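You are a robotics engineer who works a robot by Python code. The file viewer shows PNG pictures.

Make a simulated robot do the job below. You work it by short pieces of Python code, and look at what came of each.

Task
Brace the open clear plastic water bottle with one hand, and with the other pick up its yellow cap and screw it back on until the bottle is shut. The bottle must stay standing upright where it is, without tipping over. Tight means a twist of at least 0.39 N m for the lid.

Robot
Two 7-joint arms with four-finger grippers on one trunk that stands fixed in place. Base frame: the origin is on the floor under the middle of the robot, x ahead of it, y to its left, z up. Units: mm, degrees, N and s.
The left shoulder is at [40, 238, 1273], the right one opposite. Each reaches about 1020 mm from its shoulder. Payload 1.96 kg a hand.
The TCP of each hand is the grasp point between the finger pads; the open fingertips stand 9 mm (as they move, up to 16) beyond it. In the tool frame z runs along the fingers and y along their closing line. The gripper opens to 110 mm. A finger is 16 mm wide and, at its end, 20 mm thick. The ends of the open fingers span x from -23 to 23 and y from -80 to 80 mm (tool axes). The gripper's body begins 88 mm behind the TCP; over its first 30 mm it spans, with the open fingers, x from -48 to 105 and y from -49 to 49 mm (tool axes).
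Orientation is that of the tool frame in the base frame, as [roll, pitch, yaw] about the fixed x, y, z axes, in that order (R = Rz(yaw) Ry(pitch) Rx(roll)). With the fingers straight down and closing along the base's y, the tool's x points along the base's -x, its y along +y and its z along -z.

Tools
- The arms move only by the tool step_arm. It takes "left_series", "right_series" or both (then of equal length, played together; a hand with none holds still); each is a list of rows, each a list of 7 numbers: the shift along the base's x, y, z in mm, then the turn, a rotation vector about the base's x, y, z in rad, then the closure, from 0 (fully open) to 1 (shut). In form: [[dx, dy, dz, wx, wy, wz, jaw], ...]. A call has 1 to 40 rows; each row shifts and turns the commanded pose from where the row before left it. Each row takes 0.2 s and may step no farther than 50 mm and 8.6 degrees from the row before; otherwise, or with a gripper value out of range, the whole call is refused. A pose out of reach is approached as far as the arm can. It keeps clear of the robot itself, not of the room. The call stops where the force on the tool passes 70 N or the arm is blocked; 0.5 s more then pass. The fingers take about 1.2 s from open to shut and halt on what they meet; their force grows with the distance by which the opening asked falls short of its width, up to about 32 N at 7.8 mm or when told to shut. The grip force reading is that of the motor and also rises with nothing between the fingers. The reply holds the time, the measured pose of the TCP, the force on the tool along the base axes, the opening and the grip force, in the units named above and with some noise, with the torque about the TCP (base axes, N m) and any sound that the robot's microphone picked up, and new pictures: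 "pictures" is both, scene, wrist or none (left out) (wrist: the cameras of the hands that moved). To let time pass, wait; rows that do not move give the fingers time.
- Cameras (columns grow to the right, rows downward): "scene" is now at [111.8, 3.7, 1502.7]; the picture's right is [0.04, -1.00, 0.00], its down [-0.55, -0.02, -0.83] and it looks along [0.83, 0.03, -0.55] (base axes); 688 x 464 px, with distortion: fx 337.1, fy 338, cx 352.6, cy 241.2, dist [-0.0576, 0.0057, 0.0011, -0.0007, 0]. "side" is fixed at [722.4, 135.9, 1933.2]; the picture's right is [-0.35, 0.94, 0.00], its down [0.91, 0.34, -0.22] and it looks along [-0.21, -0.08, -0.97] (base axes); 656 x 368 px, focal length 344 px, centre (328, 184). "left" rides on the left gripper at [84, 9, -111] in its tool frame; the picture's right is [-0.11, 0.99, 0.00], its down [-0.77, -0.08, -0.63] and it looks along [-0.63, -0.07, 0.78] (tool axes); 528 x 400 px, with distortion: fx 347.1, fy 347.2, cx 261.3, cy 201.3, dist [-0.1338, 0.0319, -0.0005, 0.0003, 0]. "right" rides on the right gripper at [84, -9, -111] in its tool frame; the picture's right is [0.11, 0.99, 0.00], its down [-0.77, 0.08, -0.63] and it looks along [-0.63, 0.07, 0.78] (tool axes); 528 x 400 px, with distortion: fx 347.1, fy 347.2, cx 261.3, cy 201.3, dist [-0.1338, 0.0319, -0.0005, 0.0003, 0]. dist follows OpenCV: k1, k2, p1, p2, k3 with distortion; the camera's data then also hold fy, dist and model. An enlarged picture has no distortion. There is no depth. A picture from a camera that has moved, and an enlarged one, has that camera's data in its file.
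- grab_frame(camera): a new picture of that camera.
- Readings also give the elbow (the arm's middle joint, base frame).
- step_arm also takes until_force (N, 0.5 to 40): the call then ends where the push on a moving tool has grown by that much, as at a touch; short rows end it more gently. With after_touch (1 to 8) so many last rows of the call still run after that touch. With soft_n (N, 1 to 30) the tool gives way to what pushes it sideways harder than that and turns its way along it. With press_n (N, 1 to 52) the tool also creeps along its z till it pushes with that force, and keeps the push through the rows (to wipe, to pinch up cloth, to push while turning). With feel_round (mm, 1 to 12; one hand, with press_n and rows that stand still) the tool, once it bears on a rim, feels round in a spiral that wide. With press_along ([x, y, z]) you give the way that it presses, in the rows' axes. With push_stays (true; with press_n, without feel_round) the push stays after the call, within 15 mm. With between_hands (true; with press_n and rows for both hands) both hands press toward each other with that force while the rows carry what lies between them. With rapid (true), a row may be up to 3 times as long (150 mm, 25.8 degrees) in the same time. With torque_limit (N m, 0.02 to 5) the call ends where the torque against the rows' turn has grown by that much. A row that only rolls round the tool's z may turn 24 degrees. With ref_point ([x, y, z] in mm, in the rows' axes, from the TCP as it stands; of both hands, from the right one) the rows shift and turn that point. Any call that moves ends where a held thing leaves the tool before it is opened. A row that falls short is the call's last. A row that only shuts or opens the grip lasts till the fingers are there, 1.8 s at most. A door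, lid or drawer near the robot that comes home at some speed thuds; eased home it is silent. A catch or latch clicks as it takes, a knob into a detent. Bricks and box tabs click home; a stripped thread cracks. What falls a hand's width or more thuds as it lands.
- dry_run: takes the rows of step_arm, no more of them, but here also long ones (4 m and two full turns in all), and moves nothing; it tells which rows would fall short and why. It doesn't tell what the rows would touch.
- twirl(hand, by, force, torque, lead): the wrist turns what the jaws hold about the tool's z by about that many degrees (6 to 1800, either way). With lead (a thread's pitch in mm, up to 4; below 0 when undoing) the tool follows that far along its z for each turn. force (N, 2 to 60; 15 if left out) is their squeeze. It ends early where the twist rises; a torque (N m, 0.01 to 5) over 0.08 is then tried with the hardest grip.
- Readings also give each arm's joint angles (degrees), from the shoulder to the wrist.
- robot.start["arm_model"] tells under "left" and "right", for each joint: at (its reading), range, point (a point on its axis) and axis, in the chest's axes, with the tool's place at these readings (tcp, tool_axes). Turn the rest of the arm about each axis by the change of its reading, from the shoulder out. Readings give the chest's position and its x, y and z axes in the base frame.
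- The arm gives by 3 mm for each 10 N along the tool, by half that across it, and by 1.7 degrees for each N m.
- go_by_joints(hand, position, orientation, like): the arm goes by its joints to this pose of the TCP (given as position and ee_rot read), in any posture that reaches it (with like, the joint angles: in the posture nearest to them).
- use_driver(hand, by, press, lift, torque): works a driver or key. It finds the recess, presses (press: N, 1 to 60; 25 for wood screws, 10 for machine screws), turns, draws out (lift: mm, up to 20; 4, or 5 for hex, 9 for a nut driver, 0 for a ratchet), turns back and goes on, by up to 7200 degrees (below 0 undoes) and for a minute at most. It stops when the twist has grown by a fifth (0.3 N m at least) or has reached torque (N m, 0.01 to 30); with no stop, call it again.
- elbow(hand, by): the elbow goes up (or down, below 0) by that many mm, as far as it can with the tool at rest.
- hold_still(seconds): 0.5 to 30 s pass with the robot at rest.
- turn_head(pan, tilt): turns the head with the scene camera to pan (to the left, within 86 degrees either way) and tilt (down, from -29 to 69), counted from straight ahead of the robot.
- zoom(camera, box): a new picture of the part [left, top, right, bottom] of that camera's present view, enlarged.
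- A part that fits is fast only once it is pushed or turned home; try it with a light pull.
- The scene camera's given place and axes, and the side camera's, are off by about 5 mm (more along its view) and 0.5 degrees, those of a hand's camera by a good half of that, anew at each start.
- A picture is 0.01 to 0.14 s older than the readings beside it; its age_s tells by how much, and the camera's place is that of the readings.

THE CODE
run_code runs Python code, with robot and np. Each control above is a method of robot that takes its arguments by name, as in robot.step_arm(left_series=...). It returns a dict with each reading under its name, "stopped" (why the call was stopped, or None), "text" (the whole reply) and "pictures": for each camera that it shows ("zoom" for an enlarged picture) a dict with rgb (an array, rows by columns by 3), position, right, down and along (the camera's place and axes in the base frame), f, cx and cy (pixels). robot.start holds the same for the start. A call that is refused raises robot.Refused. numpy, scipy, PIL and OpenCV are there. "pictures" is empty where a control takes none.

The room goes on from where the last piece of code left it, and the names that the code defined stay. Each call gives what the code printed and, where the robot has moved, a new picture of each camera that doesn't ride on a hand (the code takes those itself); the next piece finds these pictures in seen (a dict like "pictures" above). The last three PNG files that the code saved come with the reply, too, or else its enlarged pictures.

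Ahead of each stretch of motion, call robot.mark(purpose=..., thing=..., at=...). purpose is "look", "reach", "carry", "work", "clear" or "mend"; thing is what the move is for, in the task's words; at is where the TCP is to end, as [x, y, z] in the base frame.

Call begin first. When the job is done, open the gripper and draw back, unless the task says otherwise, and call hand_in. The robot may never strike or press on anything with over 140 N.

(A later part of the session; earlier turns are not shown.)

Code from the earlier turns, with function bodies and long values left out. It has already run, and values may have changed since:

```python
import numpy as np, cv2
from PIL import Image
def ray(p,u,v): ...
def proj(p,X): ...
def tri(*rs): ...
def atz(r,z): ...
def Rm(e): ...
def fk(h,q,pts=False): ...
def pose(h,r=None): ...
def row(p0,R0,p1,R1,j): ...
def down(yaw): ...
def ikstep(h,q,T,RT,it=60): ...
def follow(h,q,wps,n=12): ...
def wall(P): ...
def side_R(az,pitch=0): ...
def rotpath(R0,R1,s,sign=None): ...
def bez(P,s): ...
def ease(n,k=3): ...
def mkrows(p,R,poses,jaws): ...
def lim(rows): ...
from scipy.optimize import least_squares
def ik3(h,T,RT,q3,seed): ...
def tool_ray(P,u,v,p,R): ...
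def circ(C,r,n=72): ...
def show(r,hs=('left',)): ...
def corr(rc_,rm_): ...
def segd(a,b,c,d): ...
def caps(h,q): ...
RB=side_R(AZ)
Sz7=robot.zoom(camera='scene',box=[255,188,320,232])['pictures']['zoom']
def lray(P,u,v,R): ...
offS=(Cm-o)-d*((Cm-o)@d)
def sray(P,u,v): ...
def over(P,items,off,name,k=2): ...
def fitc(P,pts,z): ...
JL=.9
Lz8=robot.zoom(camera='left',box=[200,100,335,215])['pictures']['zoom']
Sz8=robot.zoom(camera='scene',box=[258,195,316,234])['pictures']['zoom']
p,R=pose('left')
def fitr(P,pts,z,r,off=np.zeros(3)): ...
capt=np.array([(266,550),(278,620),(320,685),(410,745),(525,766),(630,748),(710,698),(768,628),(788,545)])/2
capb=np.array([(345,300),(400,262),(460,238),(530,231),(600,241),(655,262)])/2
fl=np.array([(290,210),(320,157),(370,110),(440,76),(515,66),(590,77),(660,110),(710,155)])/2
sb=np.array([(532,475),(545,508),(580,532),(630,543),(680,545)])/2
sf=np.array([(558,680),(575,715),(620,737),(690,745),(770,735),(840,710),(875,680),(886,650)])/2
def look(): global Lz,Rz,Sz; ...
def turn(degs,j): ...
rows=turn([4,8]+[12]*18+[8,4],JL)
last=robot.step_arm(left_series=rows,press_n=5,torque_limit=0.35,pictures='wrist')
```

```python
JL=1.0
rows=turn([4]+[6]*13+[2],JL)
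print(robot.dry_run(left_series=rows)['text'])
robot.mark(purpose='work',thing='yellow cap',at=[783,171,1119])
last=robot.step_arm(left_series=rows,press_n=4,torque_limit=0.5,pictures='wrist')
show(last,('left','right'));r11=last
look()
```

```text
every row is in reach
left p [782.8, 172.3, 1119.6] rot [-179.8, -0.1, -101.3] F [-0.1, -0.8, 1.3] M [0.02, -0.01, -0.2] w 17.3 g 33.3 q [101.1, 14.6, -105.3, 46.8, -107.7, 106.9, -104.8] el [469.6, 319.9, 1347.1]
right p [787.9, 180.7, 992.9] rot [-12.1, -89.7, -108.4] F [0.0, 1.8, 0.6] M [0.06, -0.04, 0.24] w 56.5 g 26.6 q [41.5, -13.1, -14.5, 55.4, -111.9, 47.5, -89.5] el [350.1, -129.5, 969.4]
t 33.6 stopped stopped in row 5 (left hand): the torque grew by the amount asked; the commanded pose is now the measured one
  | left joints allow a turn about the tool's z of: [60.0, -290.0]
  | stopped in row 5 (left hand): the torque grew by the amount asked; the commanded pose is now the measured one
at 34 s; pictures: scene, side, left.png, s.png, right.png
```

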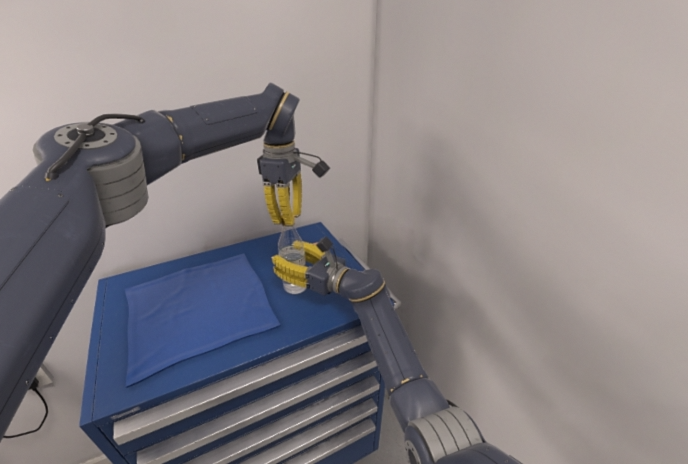

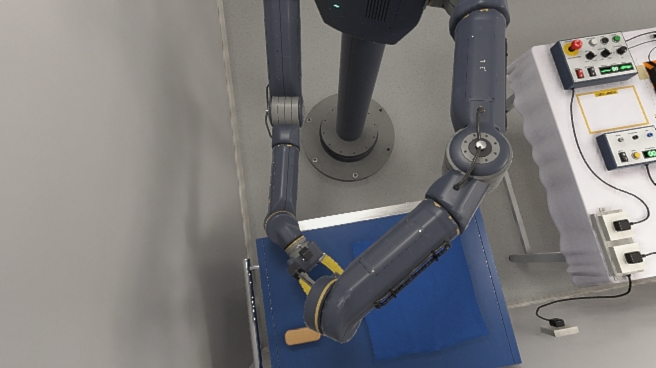

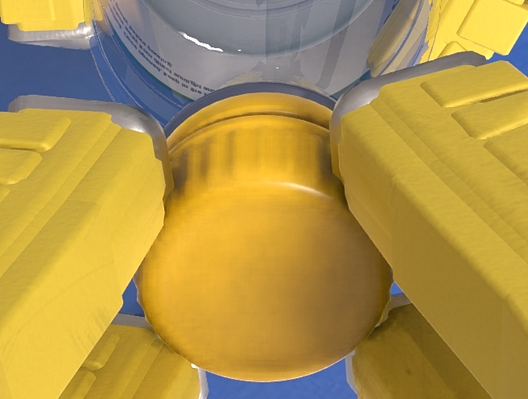

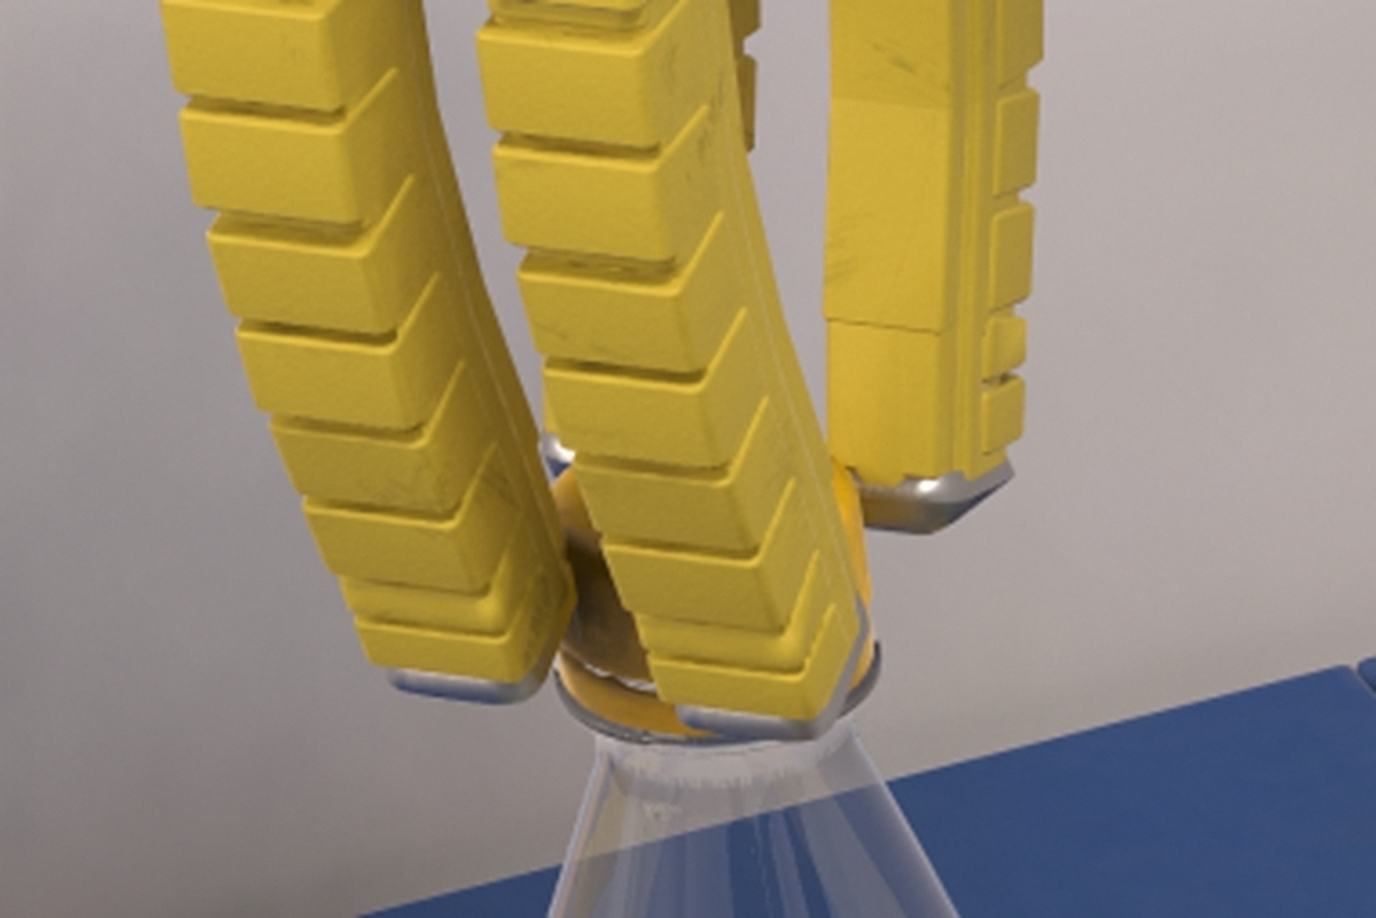

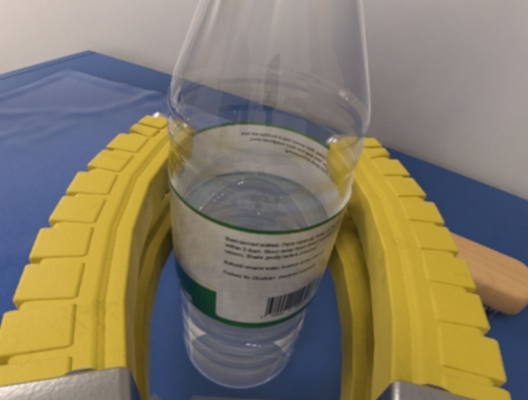

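```python
robot.mark(purpose='work',thing='yellow cap',at=[783,172,1119])
last=robot.step_arm(left_series=turn([.6]*5+[0,0],JL),torque_limit=0.95)
show(last,('left','right'))
```

```text
left p [782.8, 172.4, 1119.7] rot [-179.8, -0.3, -103.6] F [-0.1, 0.3, -1.0] M [-0.05, 0.01, 0.5] w 16.9 g 33.0 q [101.1, 14.6, -105.4, 46.7, -107.5, 106.8, -107.1] el [469.6, 319.9, 1347.1]
right p [788.2, 180.7, 992.9] rot [-4.0, -89.7, -117.6] F [-0.5, -0.3, 0.5] M [0.03, -0.02, -0.48] w 56.5 g 26.5 q [40.9, -13.4, -14.4, 56.3, -112.9, 46.2, -88.2] el [347.0, -127.8, 970.8]
t 35.2 stopped None
  | left_mean force: [-0.01, -0.16, -0.13]
  | right_mean force: [-0.71, 0.36, 0.61]
  | left joints allow a turn about the tool's z of: [60.0, -290.0]
at 35 s; pictures: scene, side
```

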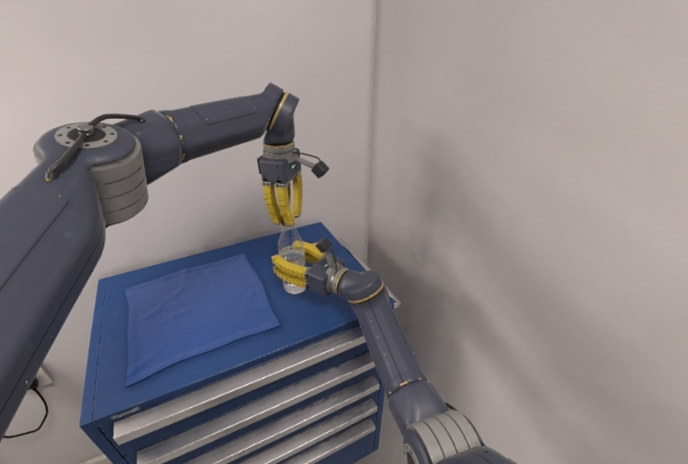

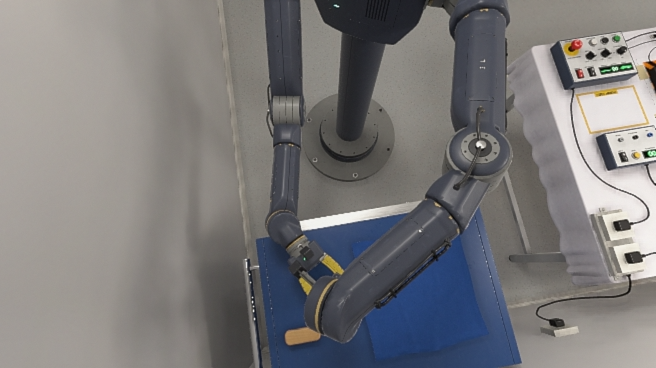

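```python
robot.mark(purpose='clear',thing='yellow cap',at=[783,172,1150])
last=robot.step_arm(left_series=[[0,0,0,0,0,0,.6],[0,0,5,0,0,0,.5],[0,0,12,0,0,0,.4],[0,0,13,0,0,0,.3]])
show(last,('left','right'))
Lz=robot.zoom(camera='left',box=[200,70,335,185])['pictures']['zoom'];Image.fromarray(Lz['rgb']).save('left.png')
Sz=robot.zoom(camera='scene',box=[266,205,310,235])['pictures']['zoom'];Image.fromarray(Sz['rgb']).resize((1376,918),Image.LANCZOS).save('s.png')
Rz=robot.grab_frame(camera='right')['pictures']['right'];Image.fromarray(Rz['rgb']).save('right.png')
```

```text
left p [782.7, 169.0, 1148.9] rot [-179.8, -0.4, -104.2] F [0.1, -0.6, 0.6] M [0.03, 0.02, -0.01] w 77.6 g 2.1 q [103.4, 13.7, -106.1, 45.0, -106.8, 109.4, -109.9] el [468.5, 314.0, 1364.7]
right p [788.0, 180.7, 992.9] rot [-3.5, -89.7, -117.3] F [-0.2, 1.6, 0.2] M [0.09, 0.01, -0.02] w 56.5 g 26.5 q [41.3, -13.2, -14.4, 55.7, -112.2, 47.1, -89.1] el [349.3, -126.4, 970.7]
t 37.0 stopped None
  | left joints allow a turn about the tool's z of: [60.0, -290.0]
at 37 s; pictures: scene, side, left.png, s.png, right.png
```

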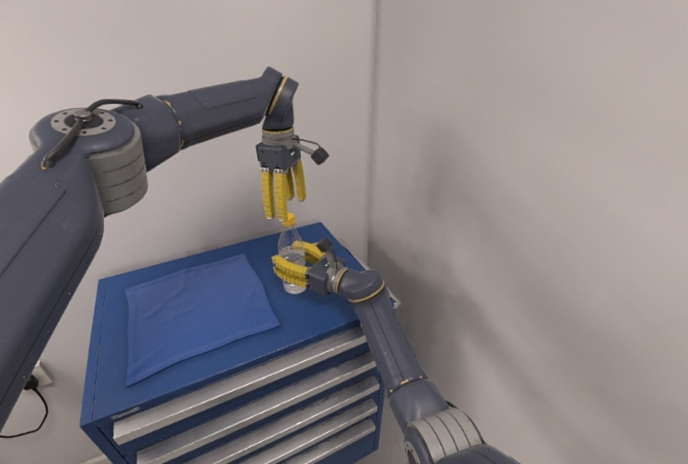

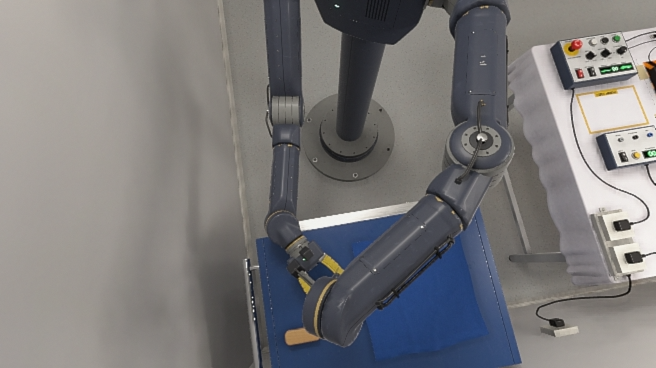

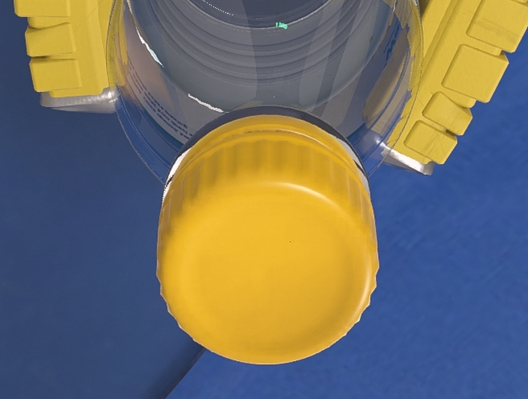

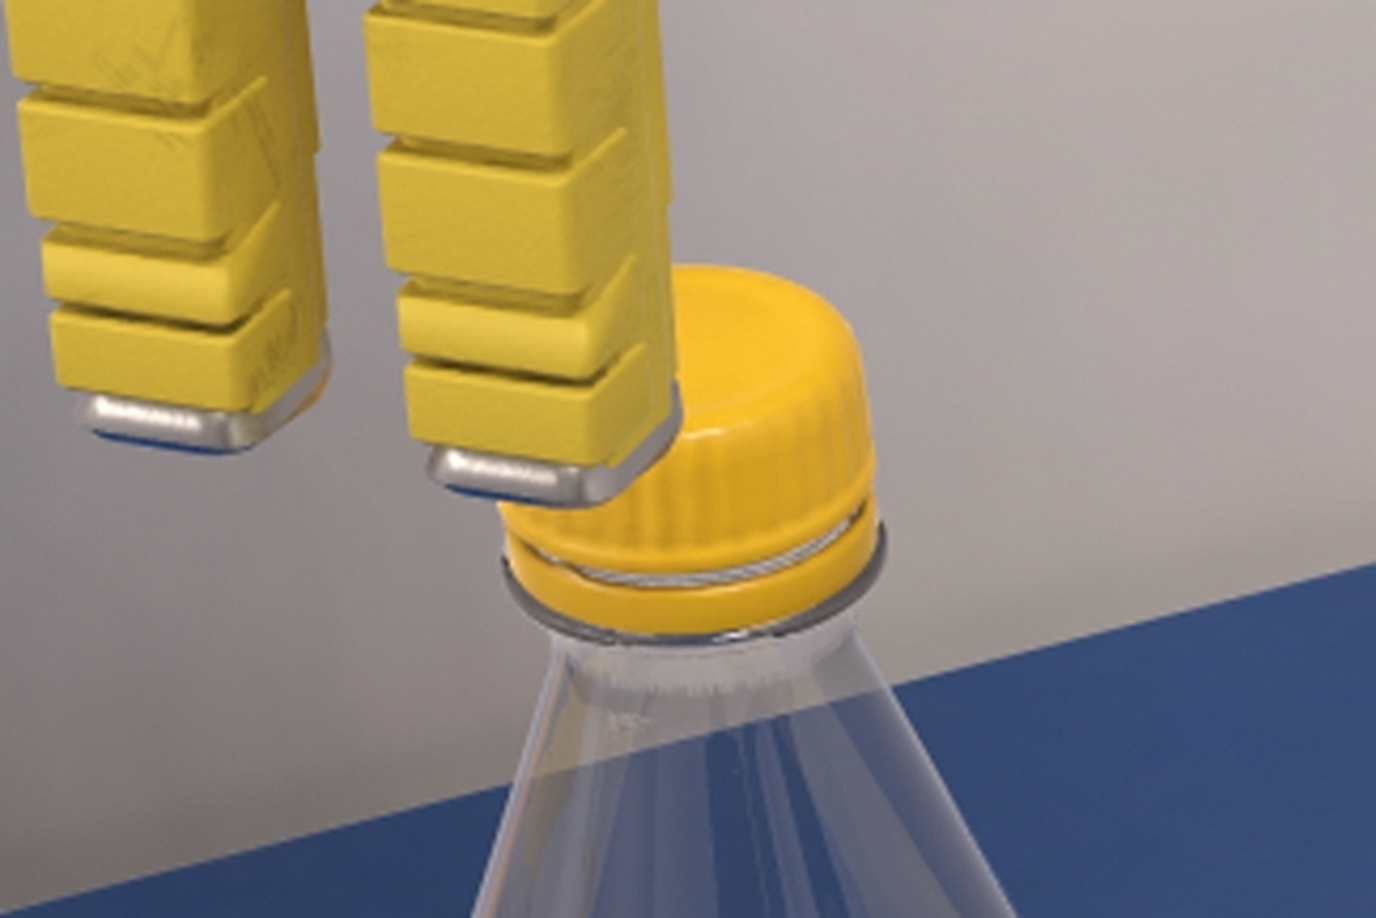

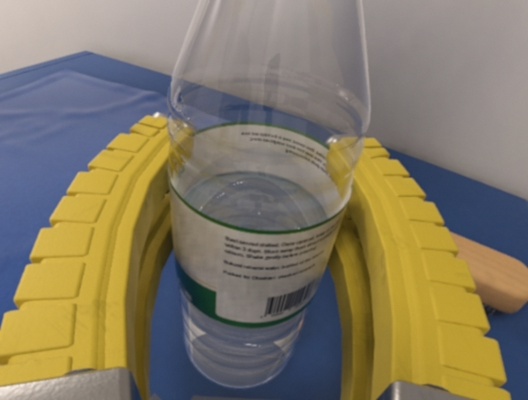

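```python
def zon(P,u,v):
    o,d=sray(P,u,v);t=((np.array([783,171.3])-o[:2])@d[:2])/(d[:2]@d[:2]);return o+d*t
print('mouth',zon(Sz7,349,304),'flange',zon(Sz7,355,364),'| cap top',zon(Sz,680/2,345/2),'flange',zon(Sz,695/2,553/2))
pl,Rl=pose('left');pr,Rr=pose('right')
n=12
eL=np.diff(np.r_[0,ease(n,3)]);eR=np.r_[np.zeros(4),np.diff(np.r_[0,ease(n-4,3)])]
posesL=[(bez([pl,pl+[-5,0,80],pl+[-130,50,110]],s),Rl) for s in ease(n,3)]
rowsL=mkrows(pl,Rl,posesL,[.2,.1]+[0]*(n-2))
rowsR=[list((-RB[:,2]*130+[0,0,10])*k)+[0,0,0,j] for k,j in zip(eR,[.45,.35,.2,.05]+[0]*(n-4))]
print(lim(rowsL),lim(rowsR),robot.dry_run(left_series=rowsL,right_series=rowsR)['text'],wall(pr-RB[:,2]*(130+228)))
```

```text
mouth [ 783.14  170.77 1113.75] flange [ 783.07  171.04 1098.36] | cap top [ 783.14  170.75 1117.15] flange [ 782.93  171.57 1097.14]
(np.float64(24.216936222404435), np.float64(0.0)) (np.float64(21.73067468400884), np.float64(0.0)) every row is in reach 255.39429419657168
at 37 s; pictures: scene, side
```

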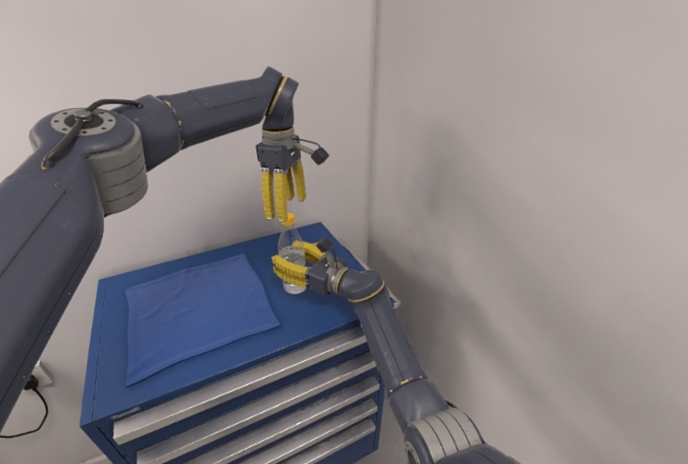

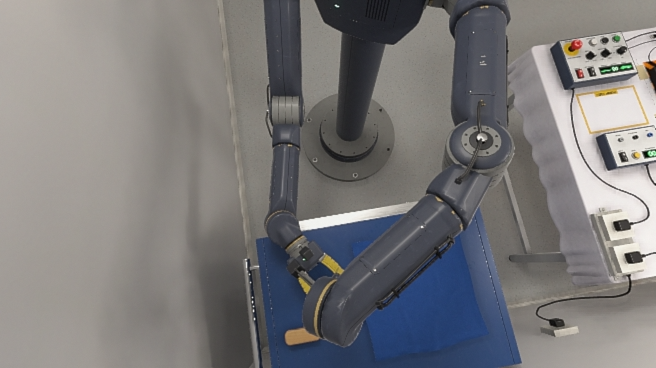

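```python
rowsR2=rowsR[:4]+[[0,0,0,0,0,0,0]]+rowsR[4:];rowsL2=rowsL+[[0,0,0,0,0,0,0]]
robot.mark(purpose='clear',thing='clear plastic water bottle',at=[float(x) for x in pr-RB[:,2]*130+[0,0,10]])
last=robot.step_arm(left_series=rowsL2,right_series=rowsR2)
show(last,('left','right'))
robot.zoom(camera='scene',box=[255,207,335,300]);robot.zoom(camera='scene',box=[266,205,310,235]);robot.zoom(camera='side',box=[260,240,360,320])
```

```text
left p [653.5, 220.7, 1259.8] rot [-179.8, -0.4, -104.2] F [-0.9, -0.1, 0.1] M [0.0, 0.0, -0.01] w 109.9 g 0.2 q [117.5, 32.0, -104.6, 79.7, -105.8, 115.6, -97.0] el [392.2, 444.9, 1447.2]
right p [722.5, 69.2, 1001.2] rot [-1.8, -89.7, -119.2] F [-0.5, -0.2, -0.6] M [0.0, 0.0, -0.03] w 109.9 g 0.0 q [29.8, -1.2, -15.7, 82.6, -118.8, 54.0, -74.0] el [289.4, -219.6, 906.4]
t 40.0 stopped None
  | left joints allow a turn about the tool's z of: [70.0, -300.0]
  | right joints allow a turn about the tool's z of: [80.0, -110.0]
at 40 s; pictures: scene, side, 108_zoom.png, 109_zoom.png, 110_zoom.png
```

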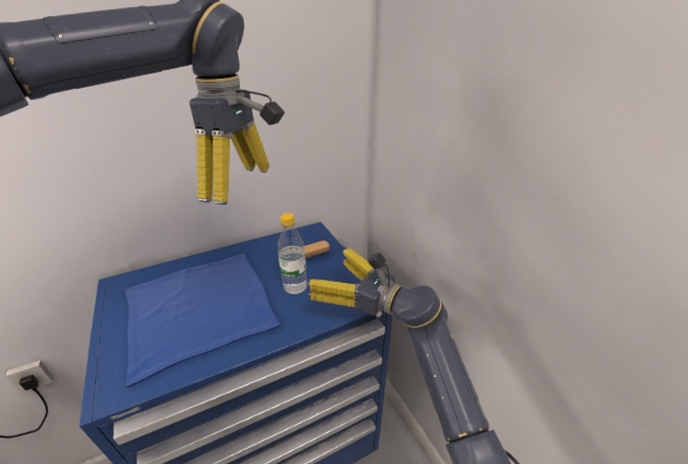

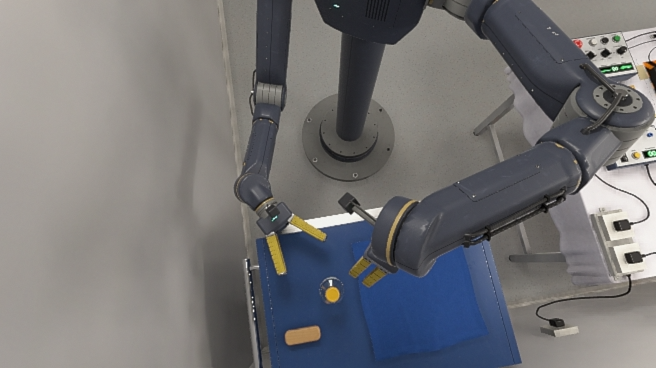

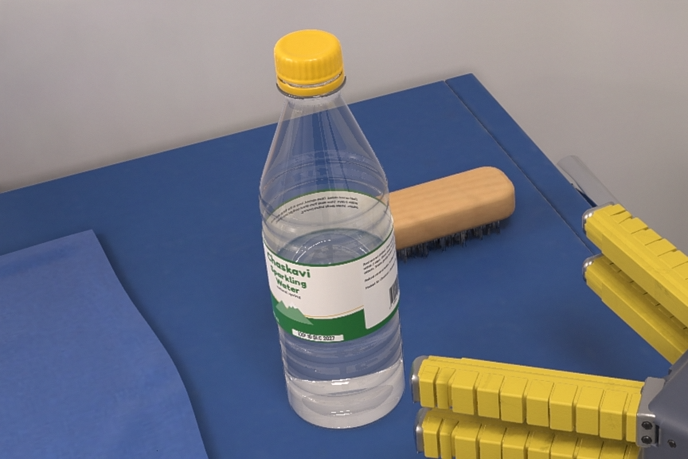

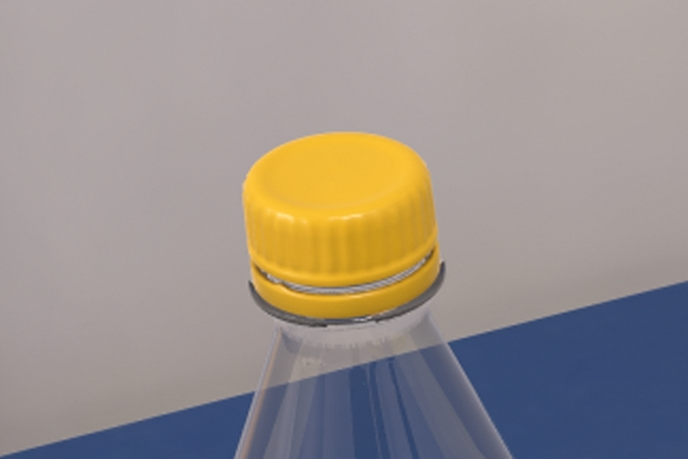

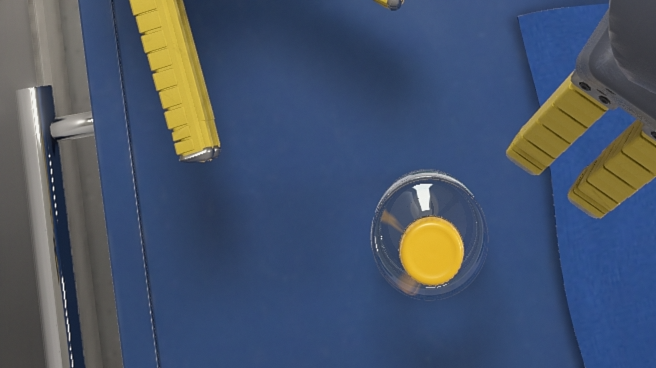

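Request:
hand_in()

```text
Handed in.
```

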